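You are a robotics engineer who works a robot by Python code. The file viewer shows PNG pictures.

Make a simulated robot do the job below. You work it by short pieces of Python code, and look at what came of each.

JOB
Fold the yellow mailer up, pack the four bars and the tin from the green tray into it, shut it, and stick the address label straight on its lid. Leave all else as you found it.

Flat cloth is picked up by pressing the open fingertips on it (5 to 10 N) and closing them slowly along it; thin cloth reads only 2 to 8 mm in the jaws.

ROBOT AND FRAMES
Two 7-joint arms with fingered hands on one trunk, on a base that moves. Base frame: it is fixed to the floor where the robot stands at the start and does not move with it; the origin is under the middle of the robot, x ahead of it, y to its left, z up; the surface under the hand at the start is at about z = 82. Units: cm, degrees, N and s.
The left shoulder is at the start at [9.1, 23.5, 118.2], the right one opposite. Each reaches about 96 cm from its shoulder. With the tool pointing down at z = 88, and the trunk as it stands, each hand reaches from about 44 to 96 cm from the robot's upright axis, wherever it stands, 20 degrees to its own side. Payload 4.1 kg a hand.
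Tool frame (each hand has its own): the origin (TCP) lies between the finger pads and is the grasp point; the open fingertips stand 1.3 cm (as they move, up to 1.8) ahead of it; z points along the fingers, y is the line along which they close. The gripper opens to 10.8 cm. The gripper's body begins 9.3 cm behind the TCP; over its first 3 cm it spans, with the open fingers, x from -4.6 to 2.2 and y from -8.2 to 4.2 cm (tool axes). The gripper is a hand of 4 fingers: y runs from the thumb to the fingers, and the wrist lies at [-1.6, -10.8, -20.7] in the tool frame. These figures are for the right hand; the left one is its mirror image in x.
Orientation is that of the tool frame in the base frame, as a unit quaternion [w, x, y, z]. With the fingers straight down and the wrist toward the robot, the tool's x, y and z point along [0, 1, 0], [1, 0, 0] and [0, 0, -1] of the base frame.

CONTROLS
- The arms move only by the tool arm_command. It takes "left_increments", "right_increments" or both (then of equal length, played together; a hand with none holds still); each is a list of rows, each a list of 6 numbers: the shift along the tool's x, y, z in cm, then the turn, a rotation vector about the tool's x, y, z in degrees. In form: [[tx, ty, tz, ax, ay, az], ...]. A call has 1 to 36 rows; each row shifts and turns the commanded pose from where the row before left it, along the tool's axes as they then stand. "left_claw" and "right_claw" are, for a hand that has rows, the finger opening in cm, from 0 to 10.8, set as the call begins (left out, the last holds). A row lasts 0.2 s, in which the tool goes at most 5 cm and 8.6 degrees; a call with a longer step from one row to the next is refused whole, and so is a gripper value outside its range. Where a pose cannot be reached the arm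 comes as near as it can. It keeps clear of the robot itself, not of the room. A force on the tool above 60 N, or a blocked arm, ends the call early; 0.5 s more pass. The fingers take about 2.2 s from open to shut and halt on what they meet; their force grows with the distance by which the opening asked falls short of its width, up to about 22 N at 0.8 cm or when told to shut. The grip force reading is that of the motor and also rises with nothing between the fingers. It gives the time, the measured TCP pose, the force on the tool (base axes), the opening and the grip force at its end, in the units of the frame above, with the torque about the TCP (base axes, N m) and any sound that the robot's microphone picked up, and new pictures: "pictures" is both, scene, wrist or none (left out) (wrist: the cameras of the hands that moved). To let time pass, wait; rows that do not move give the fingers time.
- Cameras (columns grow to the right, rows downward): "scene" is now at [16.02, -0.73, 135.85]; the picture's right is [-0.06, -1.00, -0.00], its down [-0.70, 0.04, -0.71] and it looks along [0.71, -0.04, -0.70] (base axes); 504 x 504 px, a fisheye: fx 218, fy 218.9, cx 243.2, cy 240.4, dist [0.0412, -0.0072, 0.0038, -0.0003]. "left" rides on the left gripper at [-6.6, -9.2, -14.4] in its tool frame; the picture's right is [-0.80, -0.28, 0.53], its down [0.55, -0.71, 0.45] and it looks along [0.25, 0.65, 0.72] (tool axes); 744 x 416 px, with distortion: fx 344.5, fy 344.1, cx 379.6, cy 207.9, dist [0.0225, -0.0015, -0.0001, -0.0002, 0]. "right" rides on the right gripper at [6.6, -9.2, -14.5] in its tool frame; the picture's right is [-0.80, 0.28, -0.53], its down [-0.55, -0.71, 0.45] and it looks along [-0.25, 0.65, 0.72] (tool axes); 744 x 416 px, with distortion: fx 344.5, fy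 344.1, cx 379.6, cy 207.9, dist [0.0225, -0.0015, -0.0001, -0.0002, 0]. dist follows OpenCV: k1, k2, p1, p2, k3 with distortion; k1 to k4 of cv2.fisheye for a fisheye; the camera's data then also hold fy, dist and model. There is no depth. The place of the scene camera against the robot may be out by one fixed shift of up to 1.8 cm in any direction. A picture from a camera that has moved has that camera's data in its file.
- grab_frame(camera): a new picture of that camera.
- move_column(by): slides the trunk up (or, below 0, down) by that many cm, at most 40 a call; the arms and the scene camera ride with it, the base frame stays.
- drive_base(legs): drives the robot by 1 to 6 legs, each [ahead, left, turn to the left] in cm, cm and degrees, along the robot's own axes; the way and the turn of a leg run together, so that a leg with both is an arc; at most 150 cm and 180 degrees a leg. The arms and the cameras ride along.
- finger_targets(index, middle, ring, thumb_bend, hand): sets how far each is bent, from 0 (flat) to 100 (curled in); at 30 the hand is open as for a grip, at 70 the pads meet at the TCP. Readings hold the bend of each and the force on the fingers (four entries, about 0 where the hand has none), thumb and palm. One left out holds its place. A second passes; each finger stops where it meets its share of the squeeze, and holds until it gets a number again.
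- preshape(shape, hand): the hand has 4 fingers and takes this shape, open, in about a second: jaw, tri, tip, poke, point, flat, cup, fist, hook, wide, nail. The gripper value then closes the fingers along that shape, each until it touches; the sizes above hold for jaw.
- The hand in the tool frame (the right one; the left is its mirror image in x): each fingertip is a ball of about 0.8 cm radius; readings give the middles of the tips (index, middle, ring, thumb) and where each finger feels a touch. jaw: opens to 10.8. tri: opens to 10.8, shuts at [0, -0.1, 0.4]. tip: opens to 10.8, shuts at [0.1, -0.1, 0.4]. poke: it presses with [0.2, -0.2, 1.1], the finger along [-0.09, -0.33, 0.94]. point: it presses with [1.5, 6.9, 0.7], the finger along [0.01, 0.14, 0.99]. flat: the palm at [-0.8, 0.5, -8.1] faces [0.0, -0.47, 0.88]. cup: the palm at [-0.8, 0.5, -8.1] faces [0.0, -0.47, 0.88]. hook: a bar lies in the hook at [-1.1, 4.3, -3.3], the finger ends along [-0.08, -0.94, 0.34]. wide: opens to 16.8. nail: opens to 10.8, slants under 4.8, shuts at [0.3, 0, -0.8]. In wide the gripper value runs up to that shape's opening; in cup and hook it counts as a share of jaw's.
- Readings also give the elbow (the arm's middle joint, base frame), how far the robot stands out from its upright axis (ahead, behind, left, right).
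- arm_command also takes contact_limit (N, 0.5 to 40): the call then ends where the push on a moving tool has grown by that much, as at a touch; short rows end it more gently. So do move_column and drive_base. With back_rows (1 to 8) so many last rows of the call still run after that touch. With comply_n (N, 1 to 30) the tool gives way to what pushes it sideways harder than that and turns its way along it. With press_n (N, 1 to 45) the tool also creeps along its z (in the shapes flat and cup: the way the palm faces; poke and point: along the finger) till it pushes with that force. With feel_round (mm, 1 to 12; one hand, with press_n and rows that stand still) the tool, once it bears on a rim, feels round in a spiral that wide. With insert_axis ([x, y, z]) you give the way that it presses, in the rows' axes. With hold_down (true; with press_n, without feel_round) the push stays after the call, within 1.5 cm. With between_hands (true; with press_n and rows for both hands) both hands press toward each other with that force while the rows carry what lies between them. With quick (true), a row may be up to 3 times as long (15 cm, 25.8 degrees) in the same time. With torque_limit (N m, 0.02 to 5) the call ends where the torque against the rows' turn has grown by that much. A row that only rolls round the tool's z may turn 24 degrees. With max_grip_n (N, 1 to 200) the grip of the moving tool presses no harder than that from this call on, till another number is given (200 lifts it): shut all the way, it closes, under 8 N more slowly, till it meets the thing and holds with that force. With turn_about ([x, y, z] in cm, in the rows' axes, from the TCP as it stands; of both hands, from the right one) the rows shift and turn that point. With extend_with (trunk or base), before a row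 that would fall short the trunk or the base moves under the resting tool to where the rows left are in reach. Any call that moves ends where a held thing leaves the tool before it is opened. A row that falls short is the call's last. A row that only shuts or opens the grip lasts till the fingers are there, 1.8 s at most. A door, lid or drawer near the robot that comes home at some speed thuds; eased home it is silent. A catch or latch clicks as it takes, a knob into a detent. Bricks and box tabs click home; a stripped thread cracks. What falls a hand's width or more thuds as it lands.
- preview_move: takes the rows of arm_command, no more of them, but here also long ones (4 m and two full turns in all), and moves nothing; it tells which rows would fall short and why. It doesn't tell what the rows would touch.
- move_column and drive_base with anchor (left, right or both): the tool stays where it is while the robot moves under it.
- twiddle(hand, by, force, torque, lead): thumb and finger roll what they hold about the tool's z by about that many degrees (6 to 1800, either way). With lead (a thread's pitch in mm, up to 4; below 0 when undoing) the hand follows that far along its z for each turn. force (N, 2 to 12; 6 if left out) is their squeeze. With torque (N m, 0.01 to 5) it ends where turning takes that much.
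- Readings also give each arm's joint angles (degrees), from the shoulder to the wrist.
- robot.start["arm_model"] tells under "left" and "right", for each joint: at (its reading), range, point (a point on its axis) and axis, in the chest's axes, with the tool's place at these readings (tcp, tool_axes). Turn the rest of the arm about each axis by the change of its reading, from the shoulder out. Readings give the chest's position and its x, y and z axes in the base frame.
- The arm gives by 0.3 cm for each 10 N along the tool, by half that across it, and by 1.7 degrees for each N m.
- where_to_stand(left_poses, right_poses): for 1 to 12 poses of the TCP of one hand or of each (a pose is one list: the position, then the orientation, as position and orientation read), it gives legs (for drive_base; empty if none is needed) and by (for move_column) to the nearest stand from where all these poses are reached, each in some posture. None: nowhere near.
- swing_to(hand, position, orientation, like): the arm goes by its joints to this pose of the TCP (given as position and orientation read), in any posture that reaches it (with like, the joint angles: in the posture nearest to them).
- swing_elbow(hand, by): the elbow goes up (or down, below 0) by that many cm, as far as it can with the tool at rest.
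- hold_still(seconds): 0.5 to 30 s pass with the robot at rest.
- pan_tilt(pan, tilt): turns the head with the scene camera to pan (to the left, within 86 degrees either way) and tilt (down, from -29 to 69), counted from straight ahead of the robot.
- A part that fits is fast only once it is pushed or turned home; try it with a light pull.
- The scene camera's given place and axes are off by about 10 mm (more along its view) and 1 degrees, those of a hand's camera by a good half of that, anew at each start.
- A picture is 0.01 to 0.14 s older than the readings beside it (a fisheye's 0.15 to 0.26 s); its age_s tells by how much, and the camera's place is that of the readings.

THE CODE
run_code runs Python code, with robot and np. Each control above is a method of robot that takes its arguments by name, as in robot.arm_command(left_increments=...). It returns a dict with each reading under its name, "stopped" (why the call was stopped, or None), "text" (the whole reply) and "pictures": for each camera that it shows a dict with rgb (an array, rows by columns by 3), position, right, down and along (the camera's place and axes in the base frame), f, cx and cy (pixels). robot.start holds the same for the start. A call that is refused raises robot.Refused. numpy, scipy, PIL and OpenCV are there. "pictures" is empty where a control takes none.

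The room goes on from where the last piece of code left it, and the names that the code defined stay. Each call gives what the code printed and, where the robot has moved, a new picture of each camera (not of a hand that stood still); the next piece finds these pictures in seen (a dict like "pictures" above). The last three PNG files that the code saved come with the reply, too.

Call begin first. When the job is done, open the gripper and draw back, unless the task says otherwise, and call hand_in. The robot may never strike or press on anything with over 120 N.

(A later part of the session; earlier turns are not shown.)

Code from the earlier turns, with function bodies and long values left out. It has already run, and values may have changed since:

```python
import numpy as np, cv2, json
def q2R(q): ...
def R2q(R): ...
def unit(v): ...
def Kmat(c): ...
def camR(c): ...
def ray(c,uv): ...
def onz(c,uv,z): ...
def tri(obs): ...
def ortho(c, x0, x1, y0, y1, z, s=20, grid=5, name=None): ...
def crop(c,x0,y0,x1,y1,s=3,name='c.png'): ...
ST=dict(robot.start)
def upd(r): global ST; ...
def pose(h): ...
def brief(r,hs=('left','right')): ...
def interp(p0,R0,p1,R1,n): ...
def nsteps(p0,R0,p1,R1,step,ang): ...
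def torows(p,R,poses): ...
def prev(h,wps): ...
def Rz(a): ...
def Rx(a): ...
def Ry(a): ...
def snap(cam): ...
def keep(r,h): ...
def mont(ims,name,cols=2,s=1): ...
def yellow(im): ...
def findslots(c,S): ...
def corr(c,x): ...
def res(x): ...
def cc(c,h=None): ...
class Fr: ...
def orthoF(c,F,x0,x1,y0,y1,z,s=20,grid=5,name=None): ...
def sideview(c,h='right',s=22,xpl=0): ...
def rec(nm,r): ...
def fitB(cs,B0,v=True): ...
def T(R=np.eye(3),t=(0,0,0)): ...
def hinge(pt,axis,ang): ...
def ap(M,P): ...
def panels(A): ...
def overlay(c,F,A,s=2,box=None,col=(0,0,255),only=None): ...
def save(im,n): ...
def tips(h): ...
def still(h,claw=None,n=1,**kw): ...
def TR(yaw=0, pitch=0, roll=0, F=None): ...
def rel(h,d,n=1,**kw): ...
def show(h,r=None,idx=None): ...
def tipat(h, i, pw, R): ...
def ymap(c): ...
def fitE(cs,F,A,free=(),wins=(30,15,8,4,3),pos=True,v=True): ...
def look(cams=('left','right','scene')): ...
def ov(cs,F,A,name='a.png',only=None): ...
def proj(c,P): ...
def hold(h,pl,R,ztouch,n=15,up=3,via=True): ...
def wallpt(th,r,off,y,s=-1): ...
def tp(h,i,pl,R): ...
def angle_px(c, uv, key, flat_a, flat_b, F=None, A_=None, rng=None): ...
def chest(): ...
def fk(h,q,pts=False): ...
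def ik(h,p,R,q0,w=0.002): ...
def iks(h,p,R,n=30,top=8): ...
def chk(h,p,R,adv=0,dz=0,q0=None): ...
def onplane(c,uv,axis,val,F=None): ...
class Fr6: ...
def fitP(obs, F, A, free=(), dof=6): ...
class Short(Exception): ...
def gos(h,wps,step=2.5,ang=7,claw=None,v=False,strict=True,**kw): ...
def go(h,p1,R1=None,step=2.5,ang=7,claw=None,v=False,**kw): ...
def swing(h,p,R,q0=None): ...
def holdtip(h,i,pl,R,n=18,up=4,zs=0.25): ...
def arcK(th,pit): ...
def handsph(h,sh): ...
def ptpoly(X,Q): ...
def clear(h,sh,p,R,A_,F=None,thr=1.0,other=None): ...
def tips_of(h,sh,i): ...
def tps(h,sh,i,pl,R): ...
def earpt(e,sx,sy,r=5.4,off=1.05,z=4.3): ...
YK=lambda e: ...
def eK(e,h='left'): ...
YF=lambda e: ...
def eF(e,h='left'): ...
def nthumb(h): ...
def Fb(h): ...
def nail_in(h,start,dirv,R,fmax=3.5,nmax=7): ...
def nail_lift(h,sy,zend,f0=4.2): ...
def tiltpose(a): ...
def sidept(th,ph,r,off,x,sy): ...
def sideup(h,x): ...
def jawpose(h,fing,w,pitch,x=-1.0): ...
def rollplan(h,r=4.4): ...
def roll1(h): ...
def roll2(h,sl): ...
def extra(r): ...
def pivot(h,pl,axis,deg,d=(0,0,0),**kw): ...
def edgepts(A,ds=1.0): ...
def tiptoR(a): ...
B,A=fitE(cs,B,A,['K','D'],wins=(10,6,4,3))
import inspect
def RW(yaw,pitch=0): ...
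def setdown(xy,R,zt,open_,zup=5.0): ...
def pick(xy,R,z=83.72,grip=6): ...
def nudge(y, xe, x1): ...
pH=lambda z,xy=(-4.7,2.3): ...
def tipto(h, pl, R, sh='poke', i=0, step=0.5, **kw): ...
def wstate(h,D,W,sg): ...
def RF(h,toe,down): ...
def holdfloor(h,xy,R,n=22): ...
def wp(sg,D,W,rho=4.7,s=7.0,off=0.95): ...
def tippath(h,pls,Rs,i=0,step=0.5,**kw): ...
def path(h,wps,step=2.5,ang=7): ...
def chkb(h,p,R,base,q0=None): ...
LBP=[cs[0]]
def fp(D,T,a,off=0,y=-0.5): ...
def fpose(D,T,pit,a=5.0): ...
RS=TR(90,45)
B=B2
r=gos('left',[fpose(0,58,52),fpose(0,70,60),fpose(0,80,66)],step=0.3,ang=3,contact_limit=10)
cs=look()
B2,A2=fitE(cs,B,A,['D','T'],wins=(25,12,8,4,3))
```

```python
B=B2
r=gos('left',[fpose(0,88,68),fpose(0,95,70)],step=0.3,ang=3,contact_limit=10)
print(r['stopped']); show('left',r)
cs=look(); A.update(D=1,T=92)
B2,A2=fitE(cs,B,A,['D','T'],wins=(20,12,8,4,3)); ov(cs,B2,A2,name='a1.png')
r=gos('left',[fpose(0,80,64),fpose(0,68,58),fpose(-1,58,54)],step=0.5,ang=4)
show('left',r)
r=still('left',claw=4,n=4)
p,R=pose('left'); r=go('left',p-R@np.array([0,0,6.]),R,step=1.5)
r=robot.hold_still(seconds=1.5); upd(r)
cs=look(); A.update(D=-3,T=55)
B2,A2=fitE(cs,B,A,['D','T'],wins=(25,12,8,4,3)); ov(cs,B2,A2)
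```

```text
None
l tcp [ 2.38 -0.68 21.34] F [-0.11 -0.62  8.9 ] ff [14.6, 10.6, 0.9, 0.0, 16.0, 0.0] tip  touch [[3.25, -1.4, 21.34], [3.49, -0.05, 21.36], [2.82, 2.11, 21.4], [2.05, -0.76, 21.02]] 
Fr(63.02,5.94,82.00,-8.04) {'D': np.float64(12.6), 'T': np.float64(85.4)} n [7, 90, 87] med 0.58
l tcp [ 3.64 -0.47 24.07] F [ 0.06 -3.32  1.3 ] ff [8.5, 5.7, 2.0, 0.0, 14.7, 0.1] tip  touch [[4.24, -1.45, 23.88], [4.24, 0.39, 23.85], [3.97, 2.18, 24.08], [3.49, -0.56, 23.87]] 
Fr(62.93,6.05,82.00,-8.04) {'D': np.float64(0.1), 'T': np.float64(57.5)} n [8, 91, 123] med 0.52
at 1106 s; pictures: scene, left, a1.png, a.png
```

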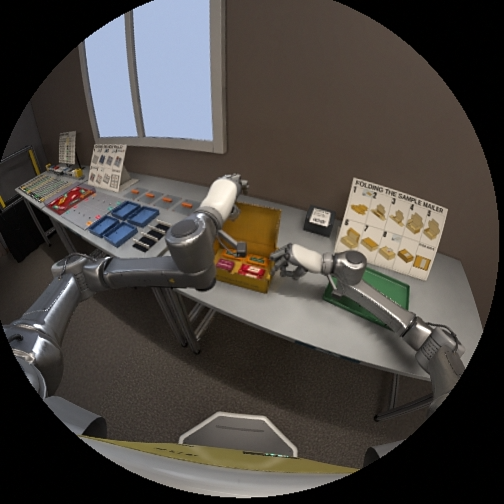

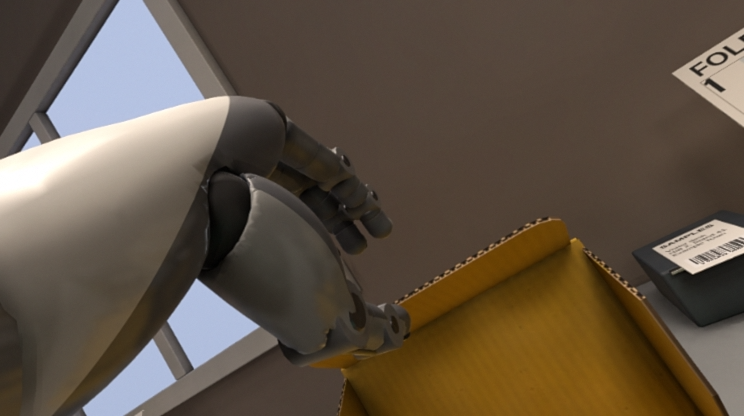

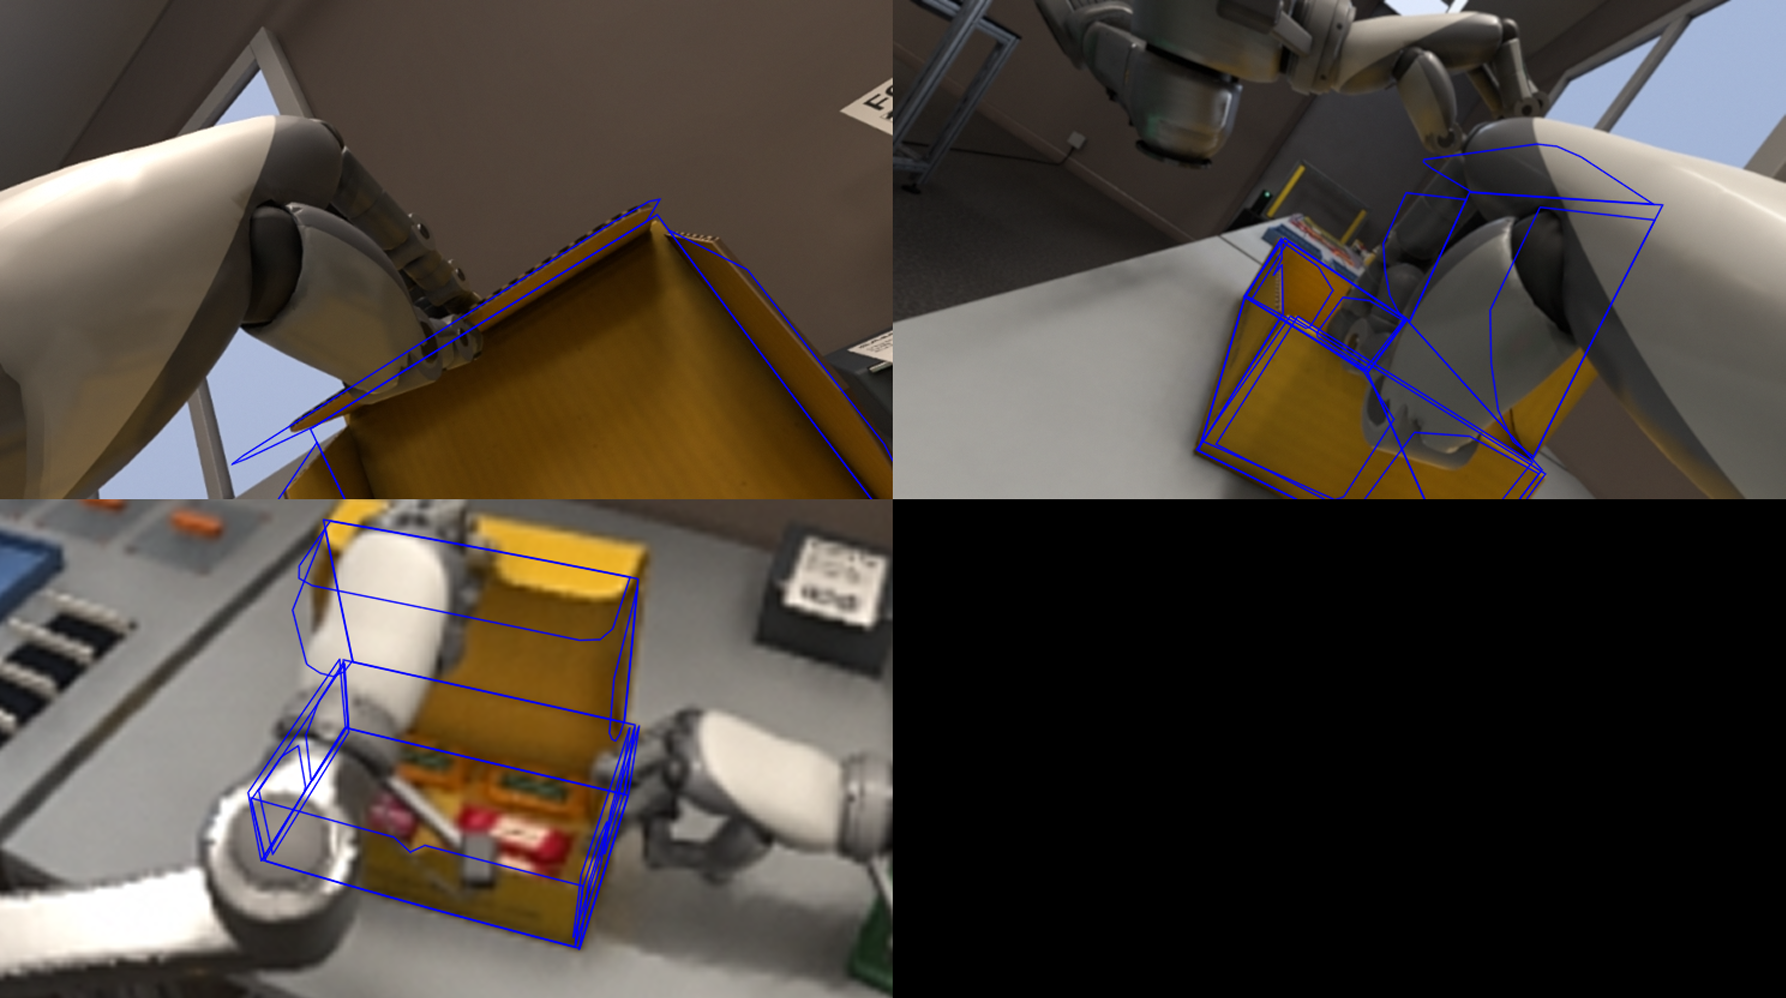

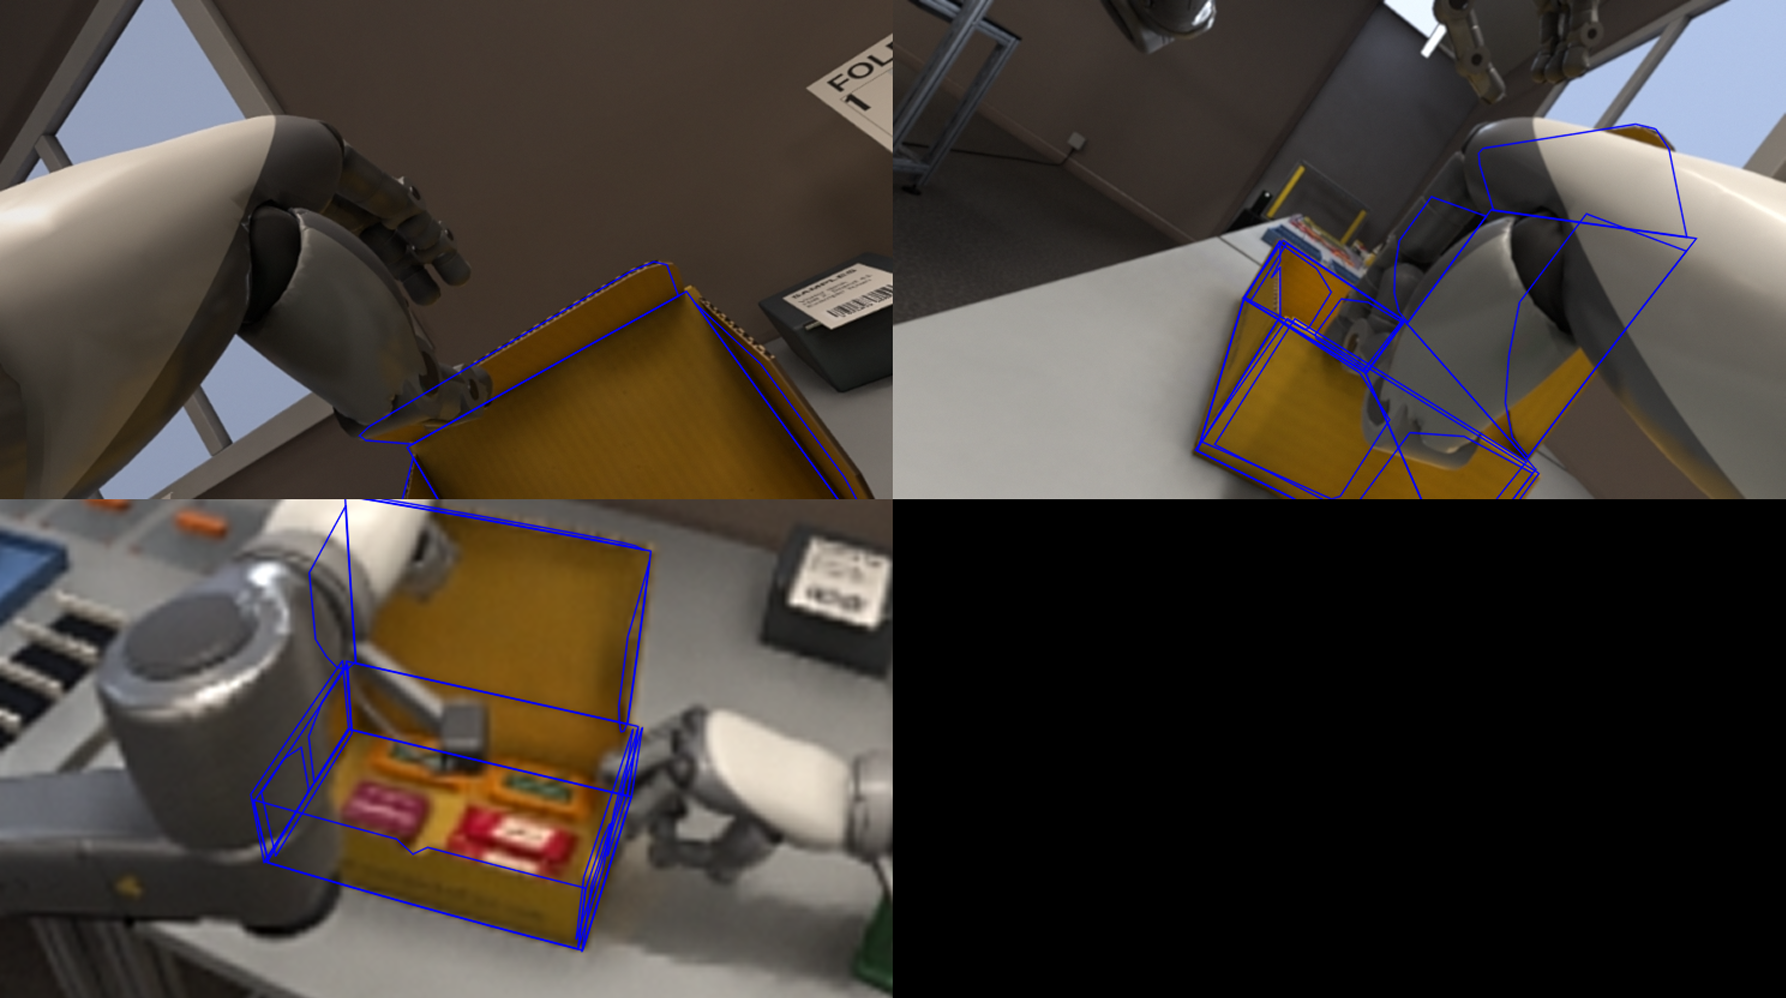

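```python
B=B2; A.update(D=0,T=57)
r=tipto('right',[-5.2,-11.5,11],RS,step=1.5)
r=gos('right',[(B.w([-3,-23,16]),TR(90,50)),(B.w([7,-24,15]),TR(95,62))])
r=gos('left',[(B.w([-1,-0.5,31]),TR(0,25)),(B.w([4.5,-0.5,30]),TR(0,0))],claw=9)
cs=look()
B2,A2=fitE(cs,B,A,['D','T','WR','WL'],wins=(15,8,4,3)); ov(cs,B2,A2)
p,R=pose('left'); print((tips('left')-p)@R)
```

```text
Fr(62.88,5.84,82.00,-8.53) {'D': np.float64(0.1), 'T': np.float64(57.7), 'WR': np.float64(89.7), 'WL': np.float64(92.4)} n [48, 95, 221] med 0.62
[[-0.94  5.22  0.55]
 [ 0.99  5.32  0.43]
 [ 2.69  5.32  0.  ]
 [ 0.62 -5.31  0.3 ]]
at 1113 s; pictures: scene, right, left, a.png
```

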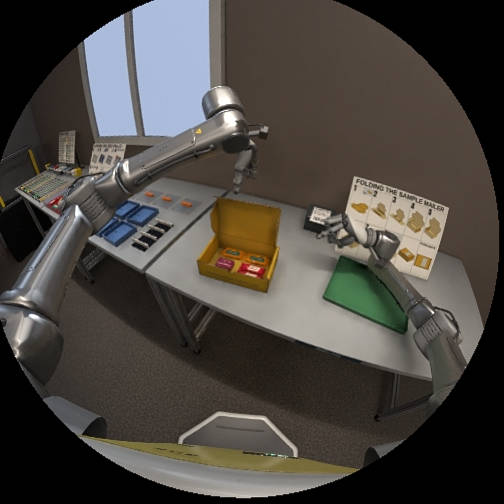

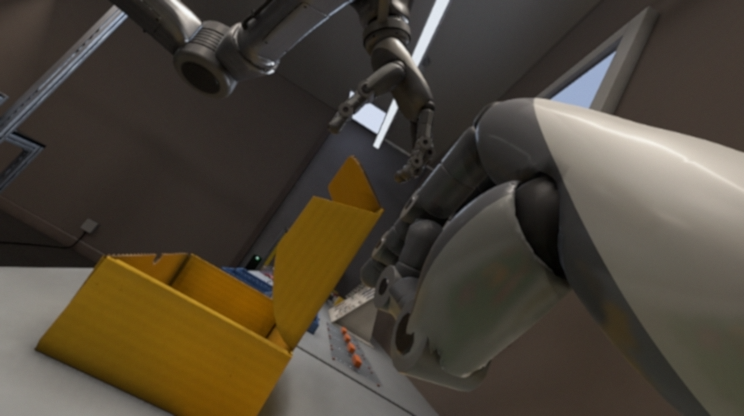

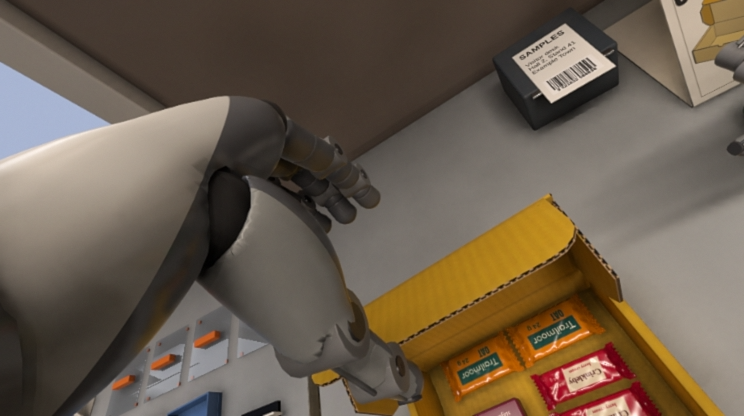

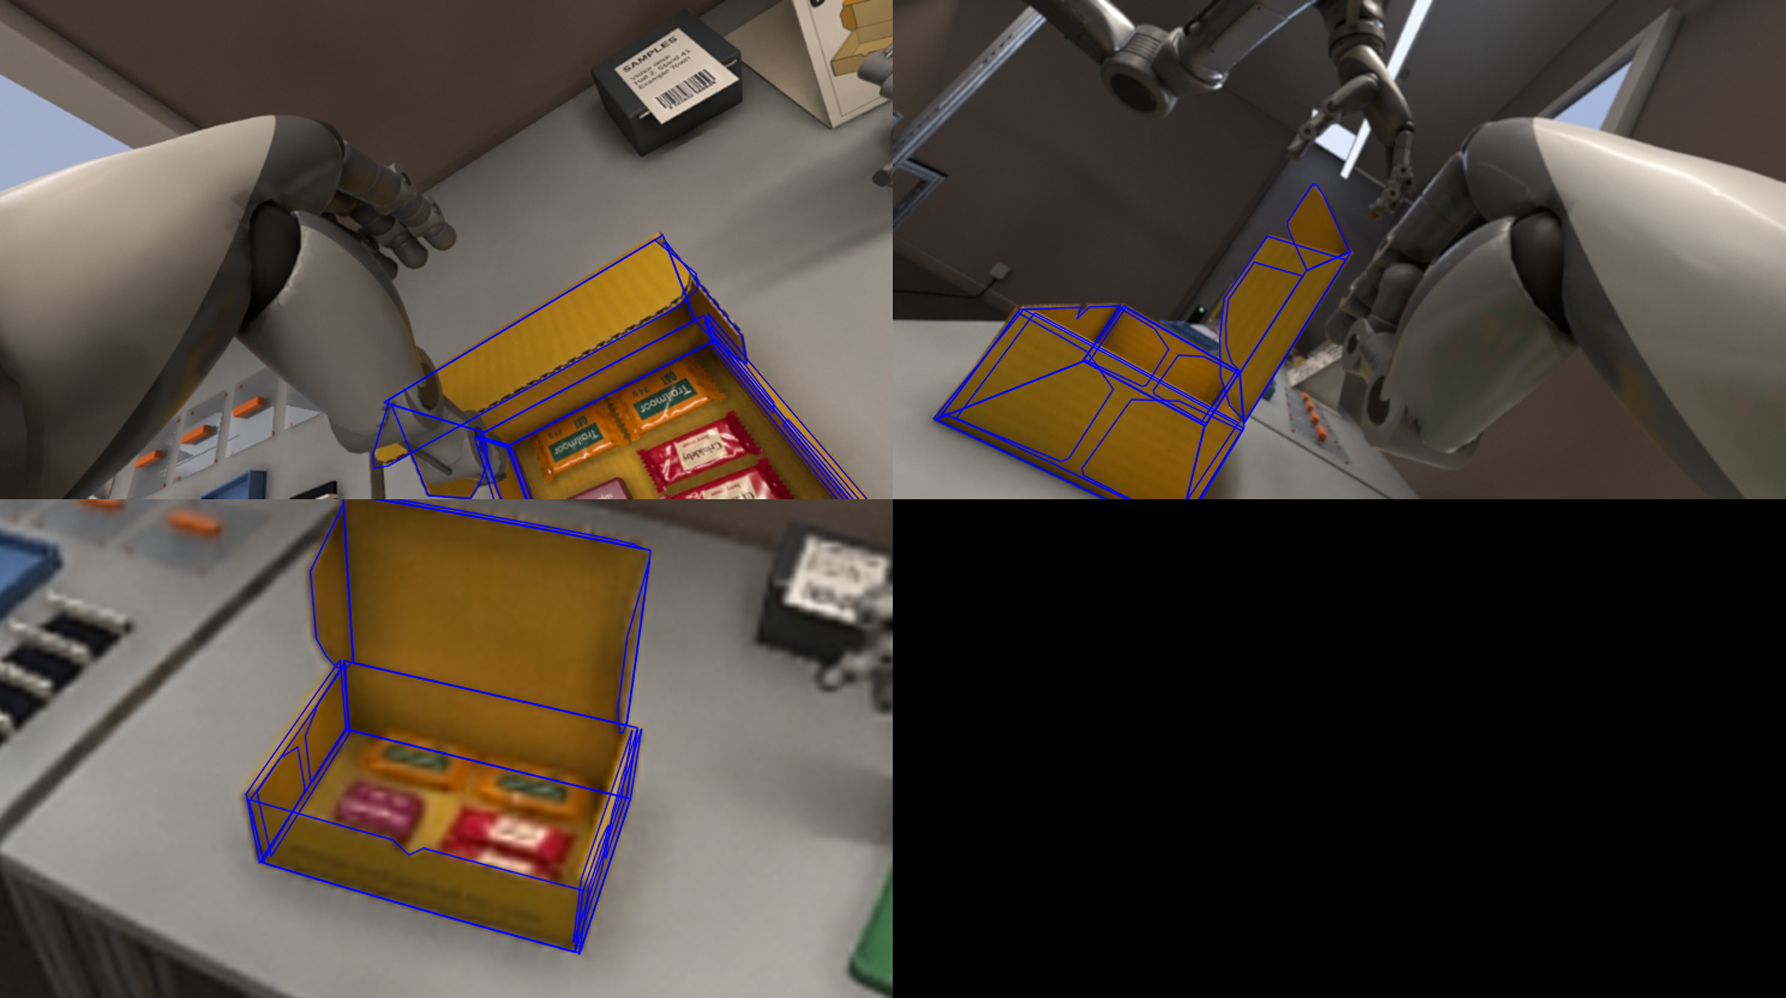

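```python
LBP.append(cs[0])
B=B2; A.update(D=0,T=57.7,WR=89.7,WL=92.4)
def lp(D,s,off=0.95,y=0.5):
    d=np.radians(D); return np.array([7.6-s*np.sin(d)+off*np.cos(d),y,7.2+s*np.cos(d)+off*np.sin(d)])
R=TR(0,0)
r=tippath('left',[lp(0,16,2.0),lp(0,13.2,1.8)],[R,R],i=1,step=1,contact_limit=3); print(r['stopped'])
r=tippath('left',[lp(0,13.2),lp(10,12.9),lp(20,12.5),lp(32,12.0)],[R]*4,i=1,step=0.4,contact_limit=5); print(r['stopped']); show('left',r)
cs=look(); A.update(D=32)
B2,A2=fitE(cs,B,A,['D','T','WR'],wins=(20,12,8,4,3)); ov(cs,B2,A2)
```

```text
None
None
l tcp [-3.23 -0.42 18.33] F [ 0.36 -0.35  0.5 ] ff [0.4, 0.3, 0.0, 0.1, 0.0, 0.0] tip  touch [[1.41, -1.27, 17.72], None, None, None] 
Fr(64.16,5.74,82.00,-8.93) {'D': np.float64(36.6), 'T': np.float64(60.0), 'WR': np.float64(75.9)} n [49, 16, 79] med 0.59
at 1122 s; pictures: scene, left, a.png
```

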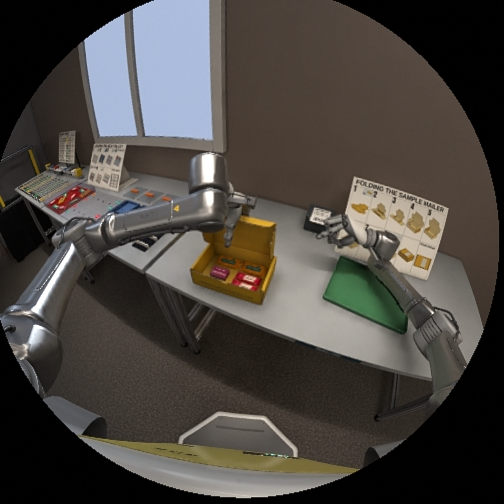

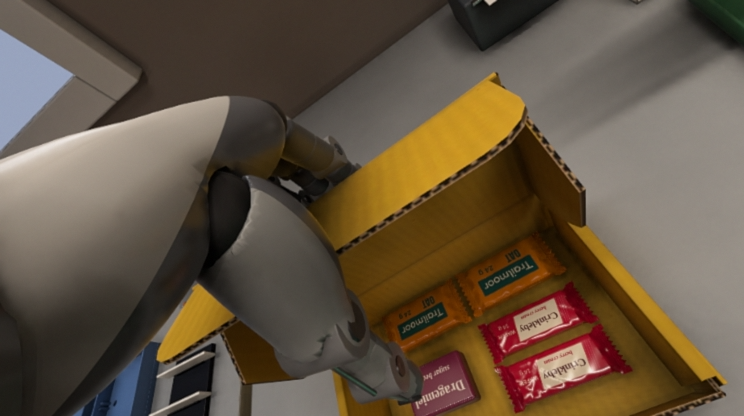

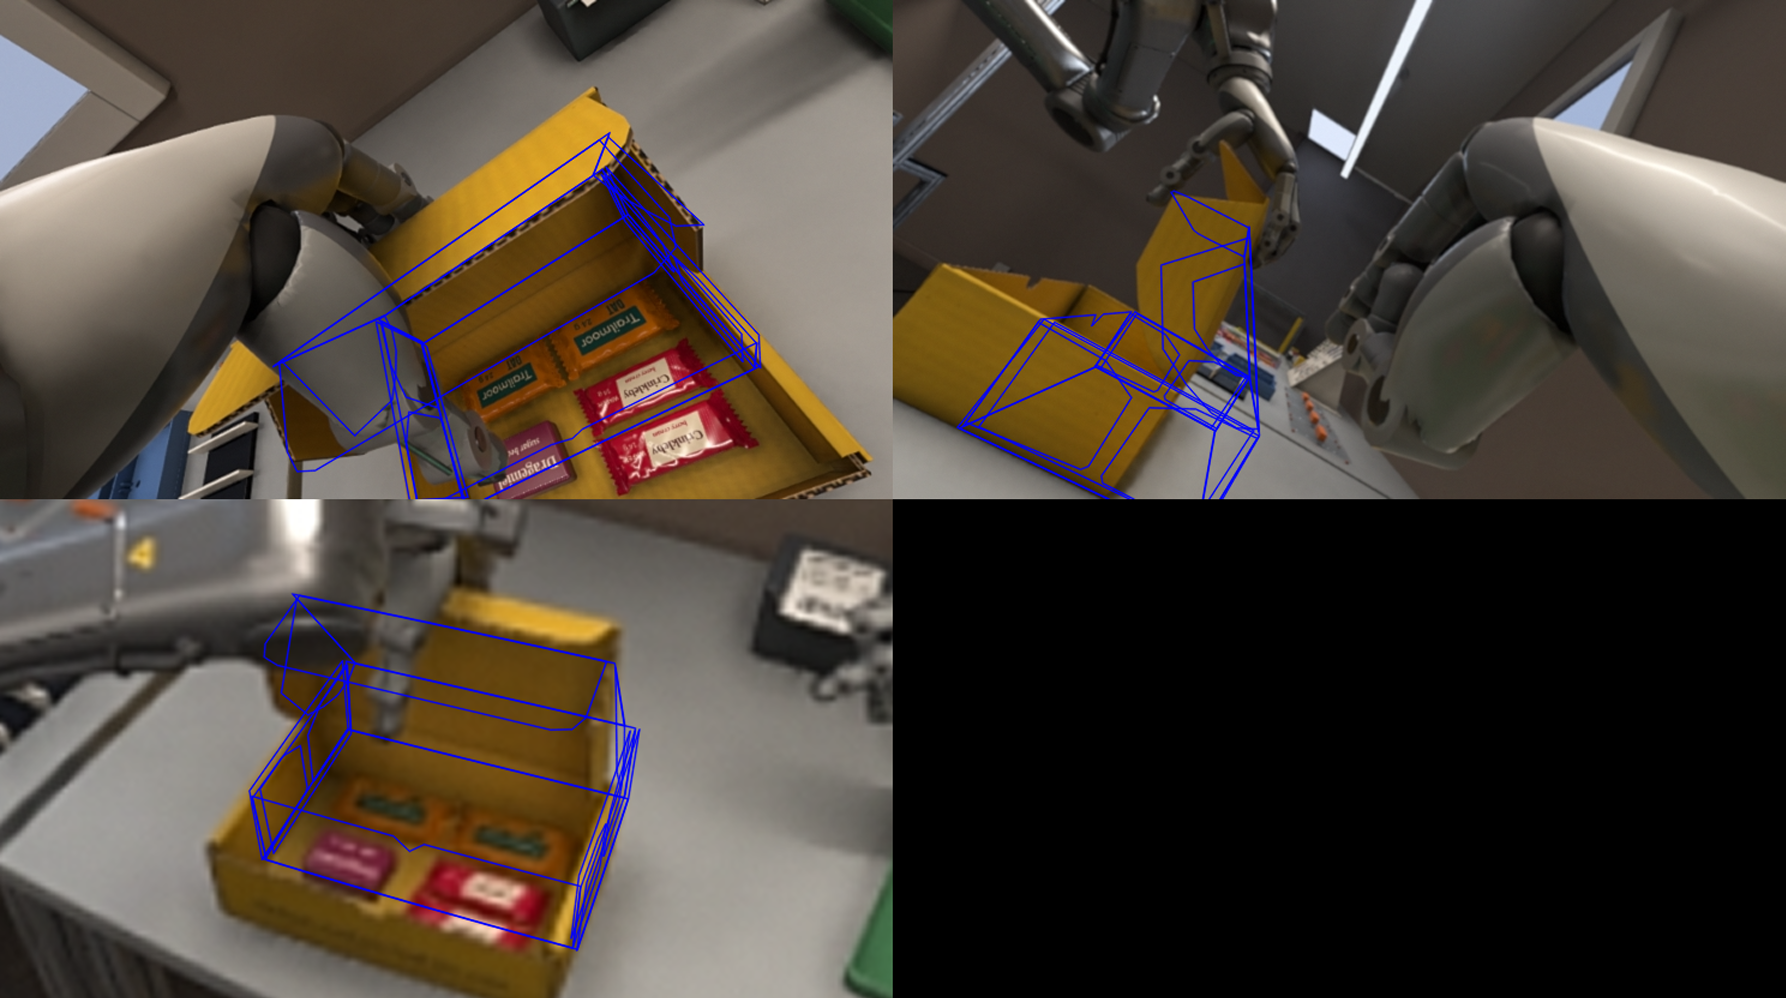

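```python
A.update(D=8,T=57.7,WR=89.7,WL=92.4)
B0=Fr(*(B.w([-5.5,0,0])[:2]),82,B.a)
B2,A2=fitE(cs,B0,A,['D'],wins=(25,12,8,4,3)); ov(cs,B2,A2)
orthoF(cs[2],B2,-25,25,-35,35,0.0,s=12,grid=5,name='o.png')
```

```text
Fr(58.49,6.62,82.00,-10.36) {'D': np.float64(11.5)} n [47, 110, 169] med 0.71
at 1122 s; pictures: a.png, o.png
```

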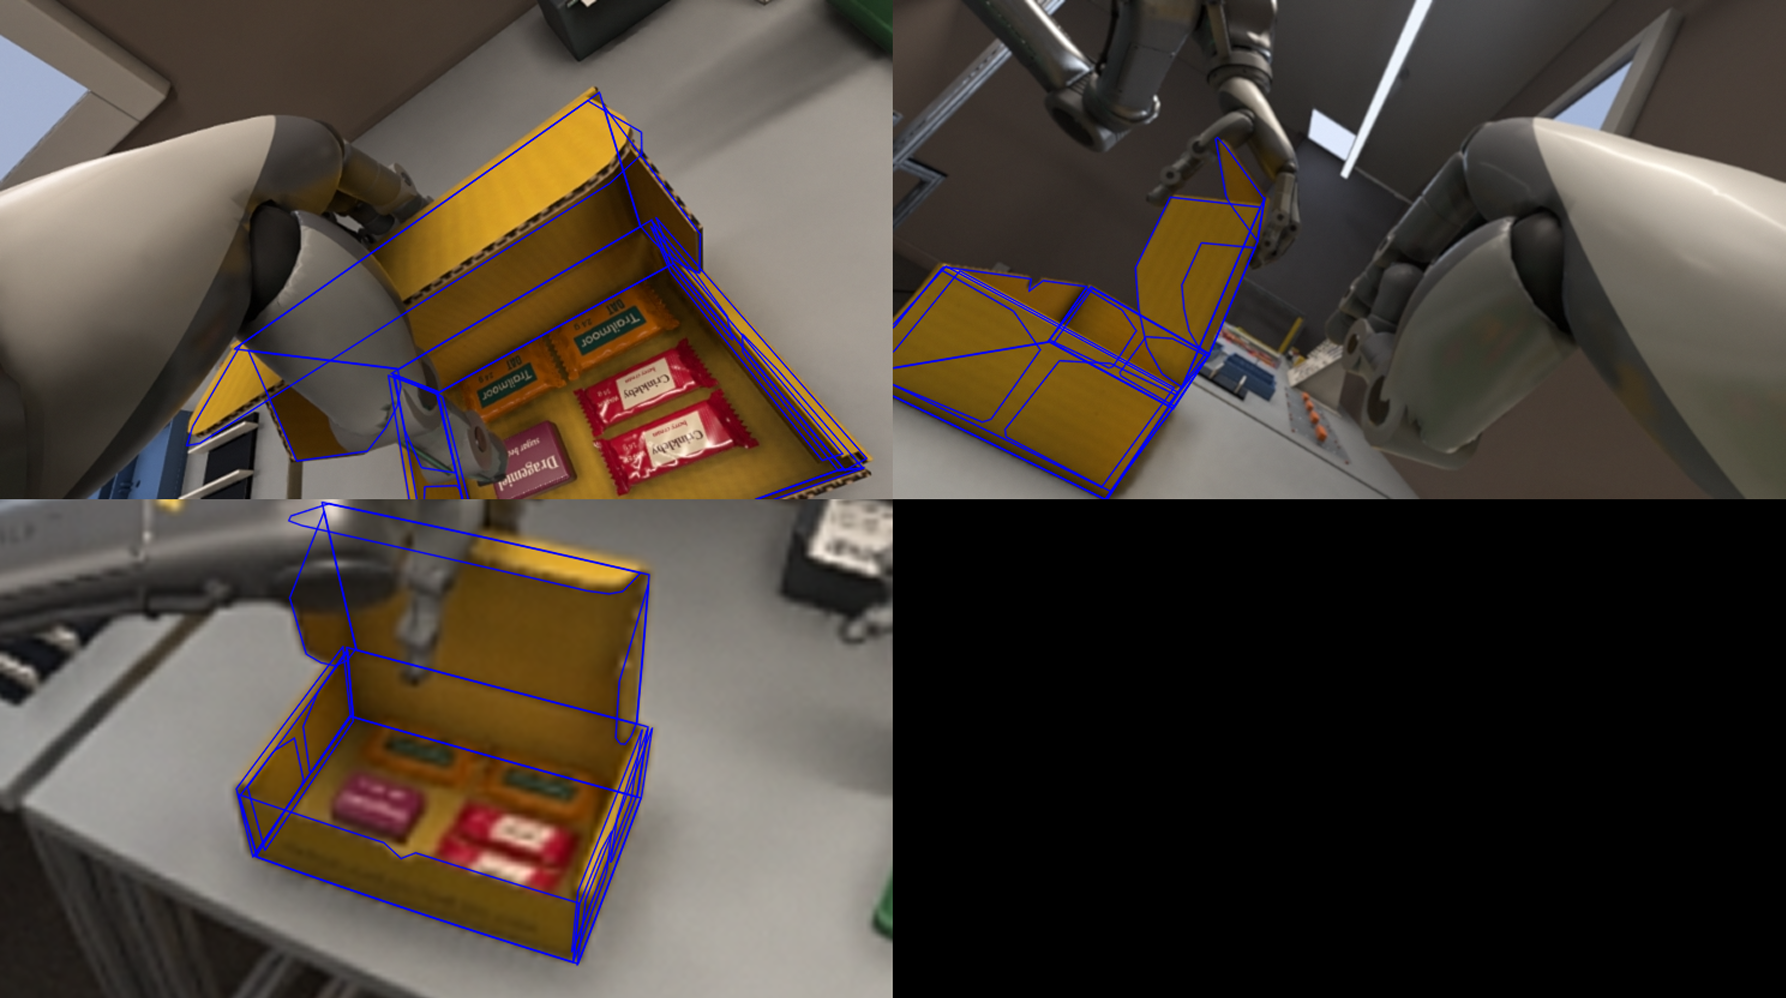

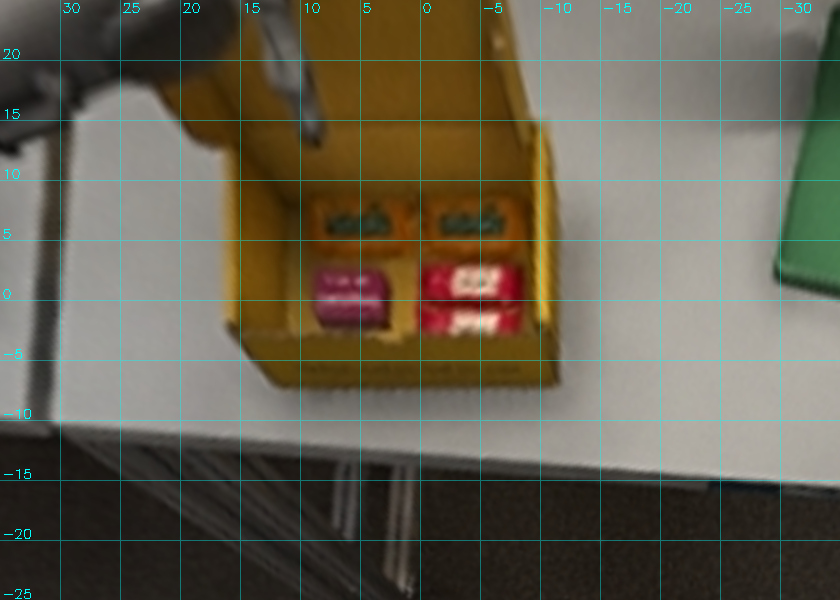

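```python
B=B2
R=TR(0,0)
pl=B.l(pose('left')[0][None])[0]; print(pl)
r=gos('left',[(B.w([4.2,-0.6,19]),R),(B.w([4.2,-0.6,29]),R)],step=1,contact_limit=3); print(r['stopped'])
r=still('left',claw=7,n=2)
cs=look(); A.update(D=2)
B,A2=fitE(cs,B,A,['D','T'],wins=(15,8,4,3)); ov(cs,B,A2)
```

```text
[ 1.24 -0.51 18.33]
None
Fr(58.28,6.55,82.00,-10.00) {'D': np.float64(4.4), 'T': np.float64(56.6)} n [33, 97, 181] med 0.8
at 1129 s; pictures: scene, left, a.png
```

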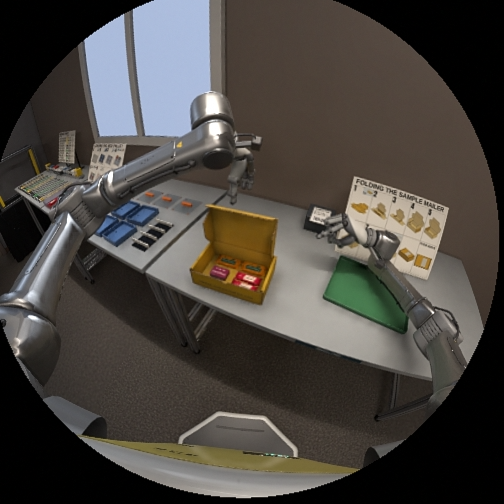

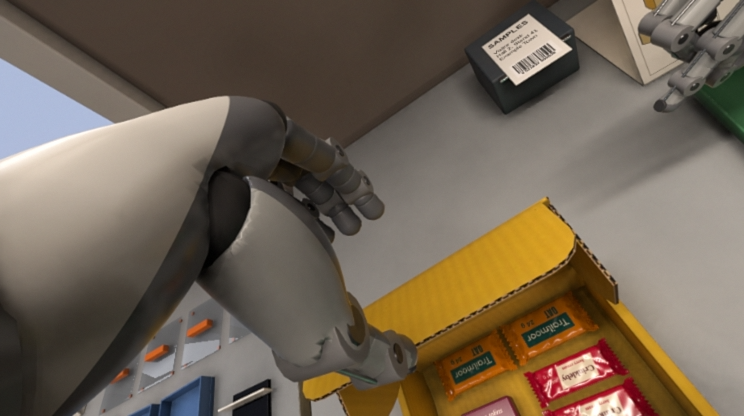

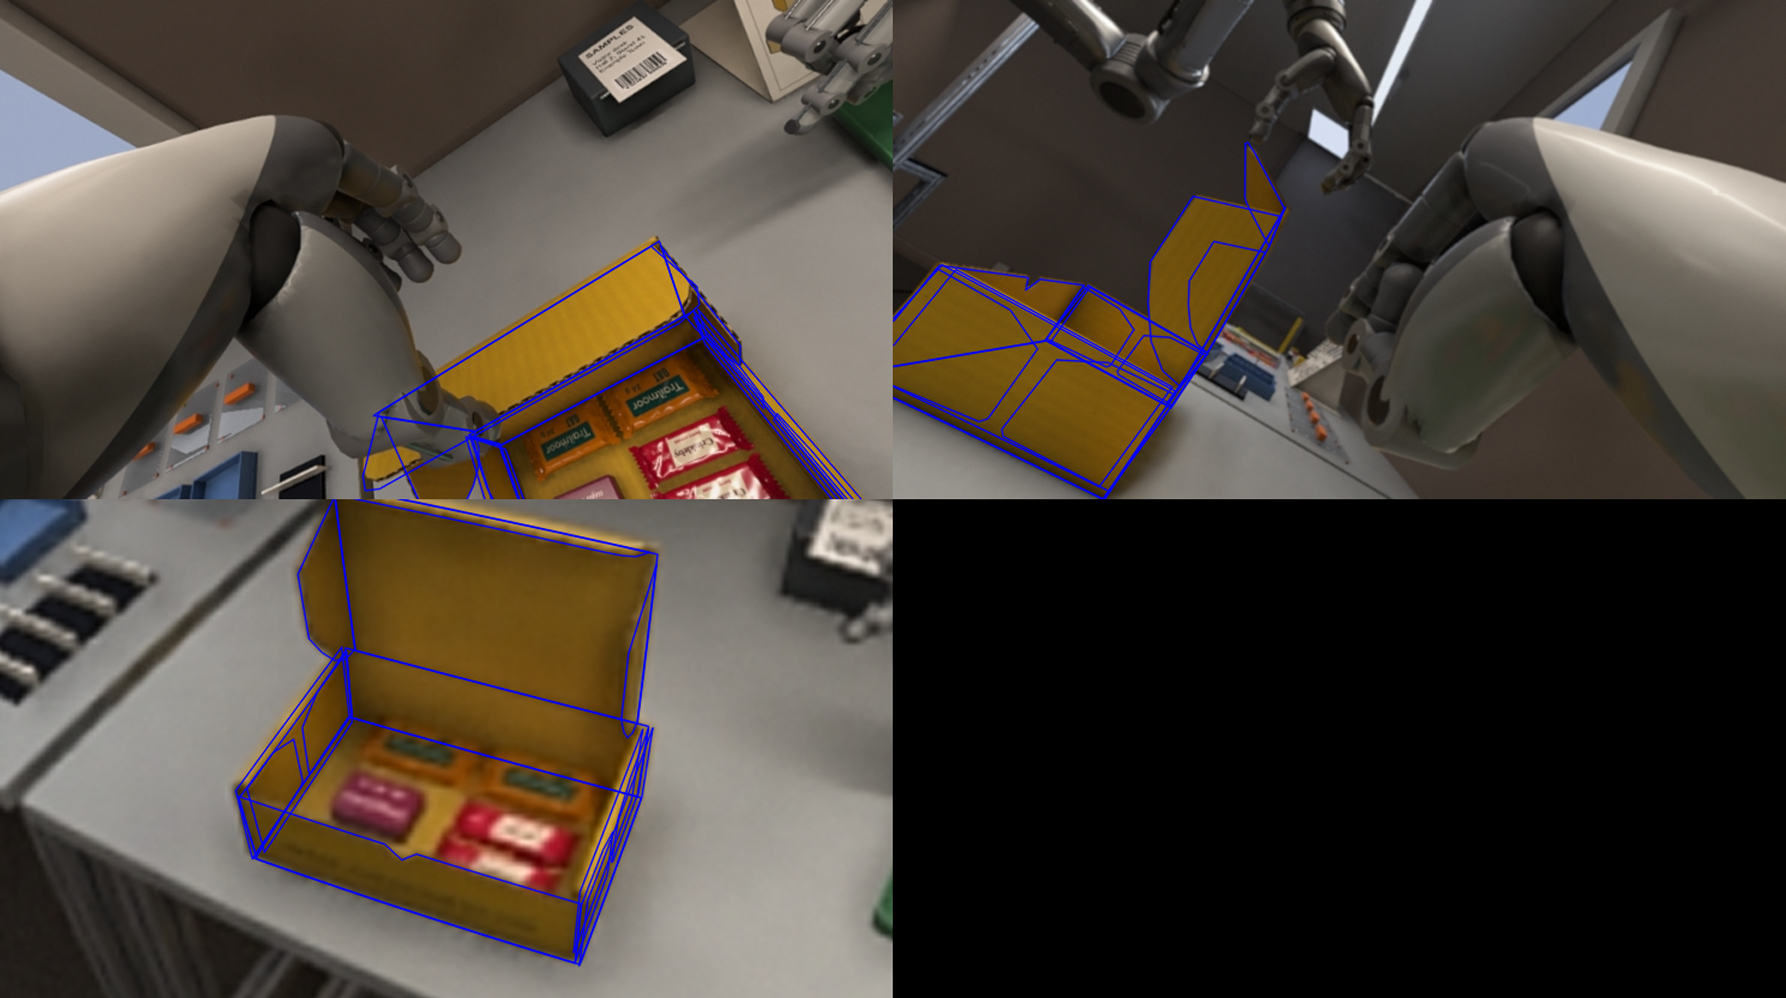

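```python
R=TR(0,0)
th=lambda D,T,a=3.8,off=0.95: fp(D,T,a,off,y=0.0)
r=tippath('left',[th(3.5,57,off=0.95)+[0,0,3]],[R],i=3,step=1.5,contact_limit=3); print(r['stopped'])
r=tippath('left',[th(3.5,57),th(12,66),th(22,72),th(34,73)],[R]*4,i=3,step=0.4,contact_limit=8); print(r['stopped']); show('left',r)
cs=look(); A.update(D=32,T=73)
B2,A2=fitE(cs,B,A,['D','T'],wins=(20,12,8,4,3)); ov(cs,B2,A2)
```

```text
None
None
l tcp [-0.05 -0.48 19.21] F [ 1.05 -0.22  2.4 ] ff [0.0, 0.0, 0.0, 0.0, 1.8, 0.0] tip  touch [None, None, None, [-4.54, -0.27, 18.12]] 
Fr(58.35,6.82,82.00,-9.46) {'D': np.float64(35.9), 'T': np.float64(70.5)} n [30, 121, 155] med 0.71
at 1139 s; pictures: scene, left, a.png
```

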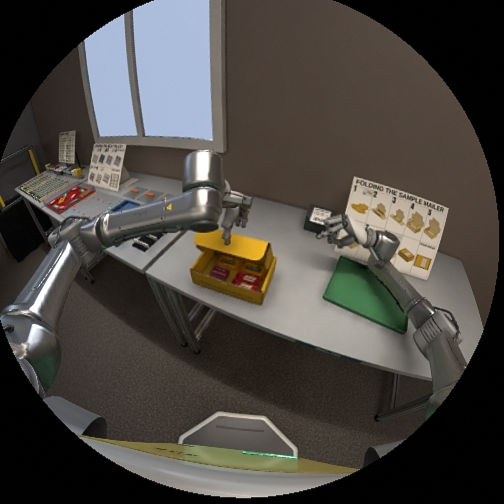

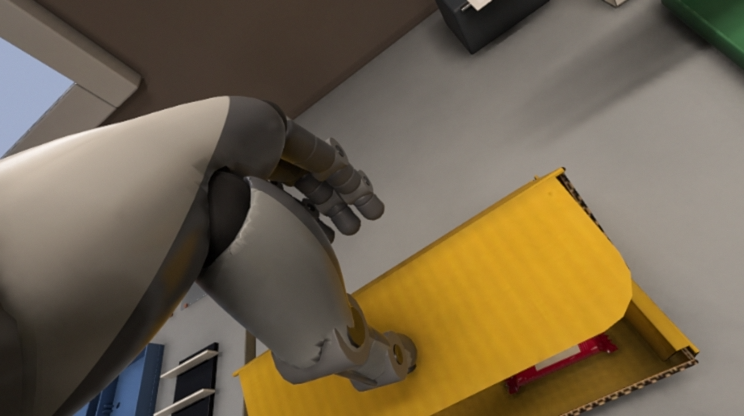

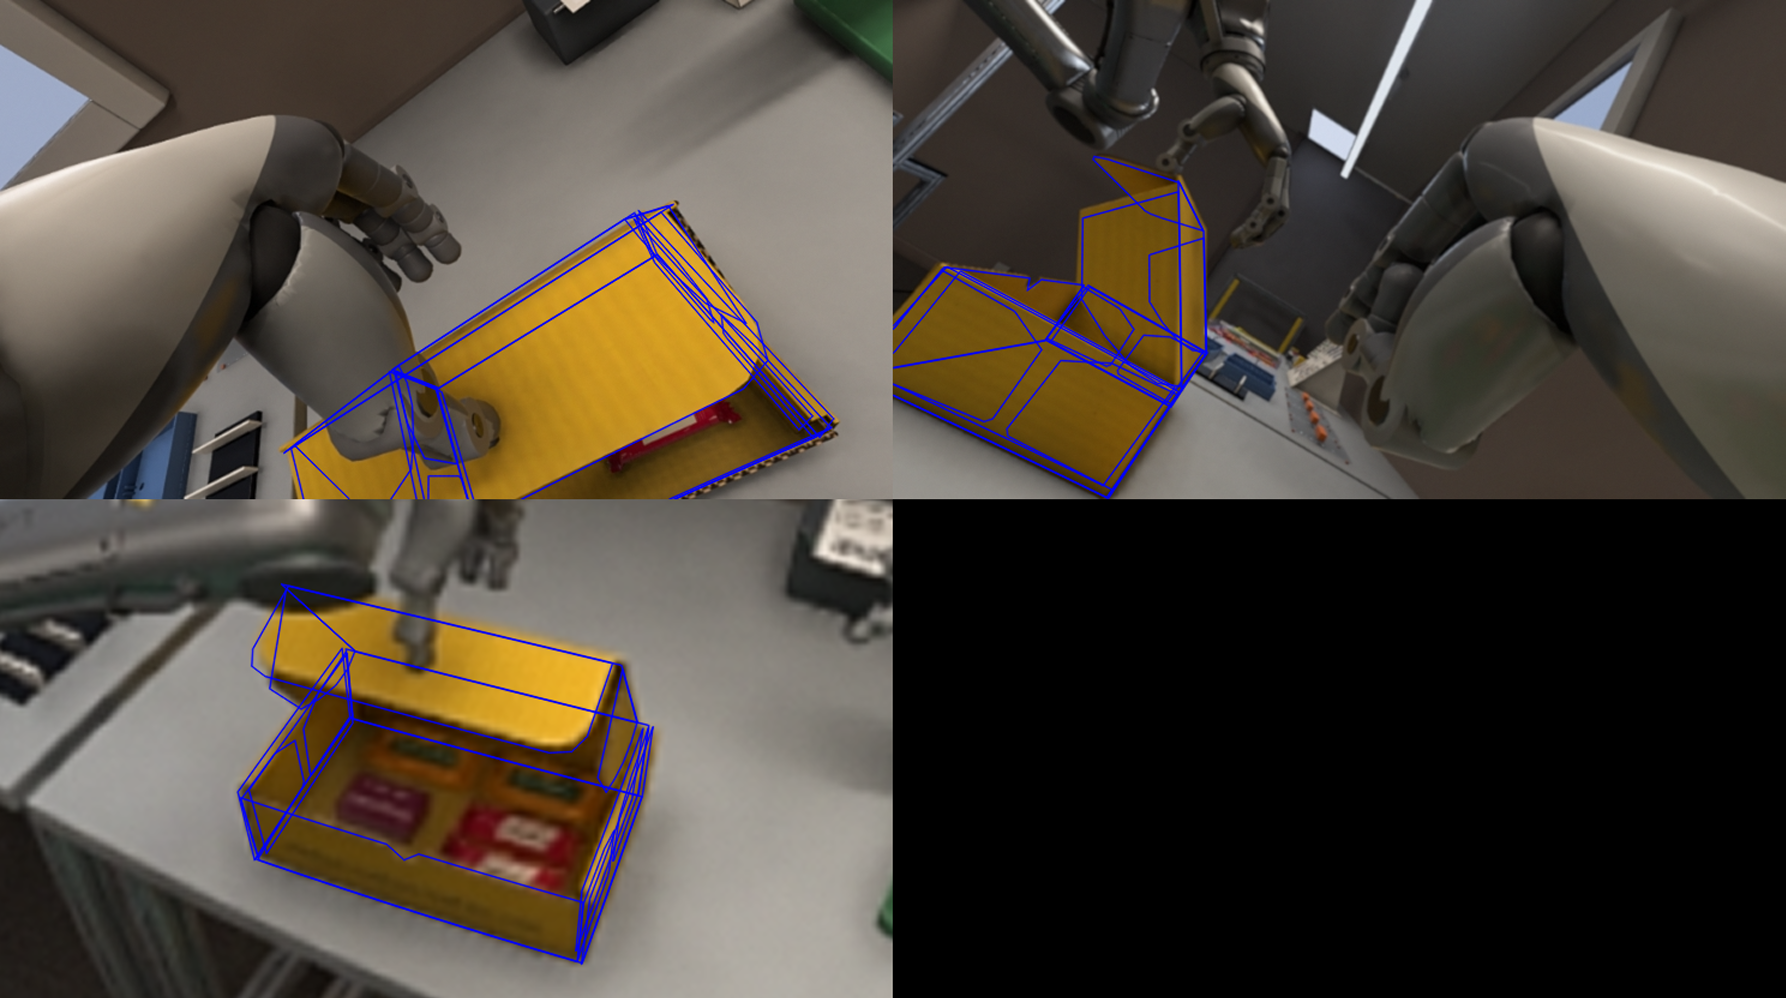

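```python
B=B2
r=tippath('left',[th(48,72)],[TR(0,2)],i=3,step=0.4,contact_limit=8); print(r['stopped']); show('left',r)
cs=look(); A.update(D=48,T=71)
B2,A2=fitE(cs,B,A,['D','T'],wins=(20,12,8,4,3)); ov(cs,B2,A2)
B=B2; A.update(A2)
for yaw,pit,x in [(84,0,9.2),(82,0,9.2),(80,0,9.2),(84,10,9.2),(98,0,9.2)]:
    R=TR(yaw,pit); p=B.w([x,0,5.8])
    print(yaw,pit,clear('right','jaw10',p,R,A,thr=1.5),chk('right',p,R))
```

```text
None
l tcp [-2.59 -0.3  16.05] F [-0.82  0.07  1.3 ] ff [0.0, 0.0, 0.0, 0.1, 2.3, 0.0] tip  touch [None, None, None, [-6.44, 0.1, 15.01]] 
Fr(58.31,6.53,82.00,-9.69) {'D': np.float64(50.6), 'T': np.float64(68.4)} n [63, 93, 186] med 0.88
84 0 K:i2 0.3,i3 0.3,t3 0.7 | D:i2 0.3,i3 0.4,t2 0.7 e=0.0 m=30 q=[ 76  30 -76  57 -73  49 142] elbow=[ 46 -32 112] wrist=[ 66  -6 108]
82 0 K:i2 0.5,t3 0.5,i3 0.5 | D:i2 0.5,t2 0.5,t3 0.5 e=0.0 m=26 q=[ 76  30 -75  58 -75  48 146] elbow=[ 45 -32 112] wrist=[ 66  -6 108]
80 0 K:t3 0.3,t2 0.3,i2 0.6 | D:t3 0.3,t2 0.3,i2 0.6 e=0.0 m=23 q=[ 76  30 -75  59 -77  48 149] elbow=[ 45 -32 112] wrist=[ 65  -6 108]
84 10 K:i2 0.3,i3 0.3,t2 0.5 | D:i2 0.3,i3 0.3,t2 0.5 e=0.0 m=36 q=[ 71  33 -74  62 -67  40 136] elbow=[ 45 -35 110] wrist=[ 65  -9 106]
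98 0 K:i2 -0.9,i3 -0.9,m3 0.7 | D:i2 -0.6,i3 -0.5,m2 0.7 e=0.0 m=47 q=[ 76  26 -75  49 -63  57 121] elbow=[ 46 -30 111] wrist=[ 69  -6 108]
at 1141 s; pictures: scene, left, a.png
```

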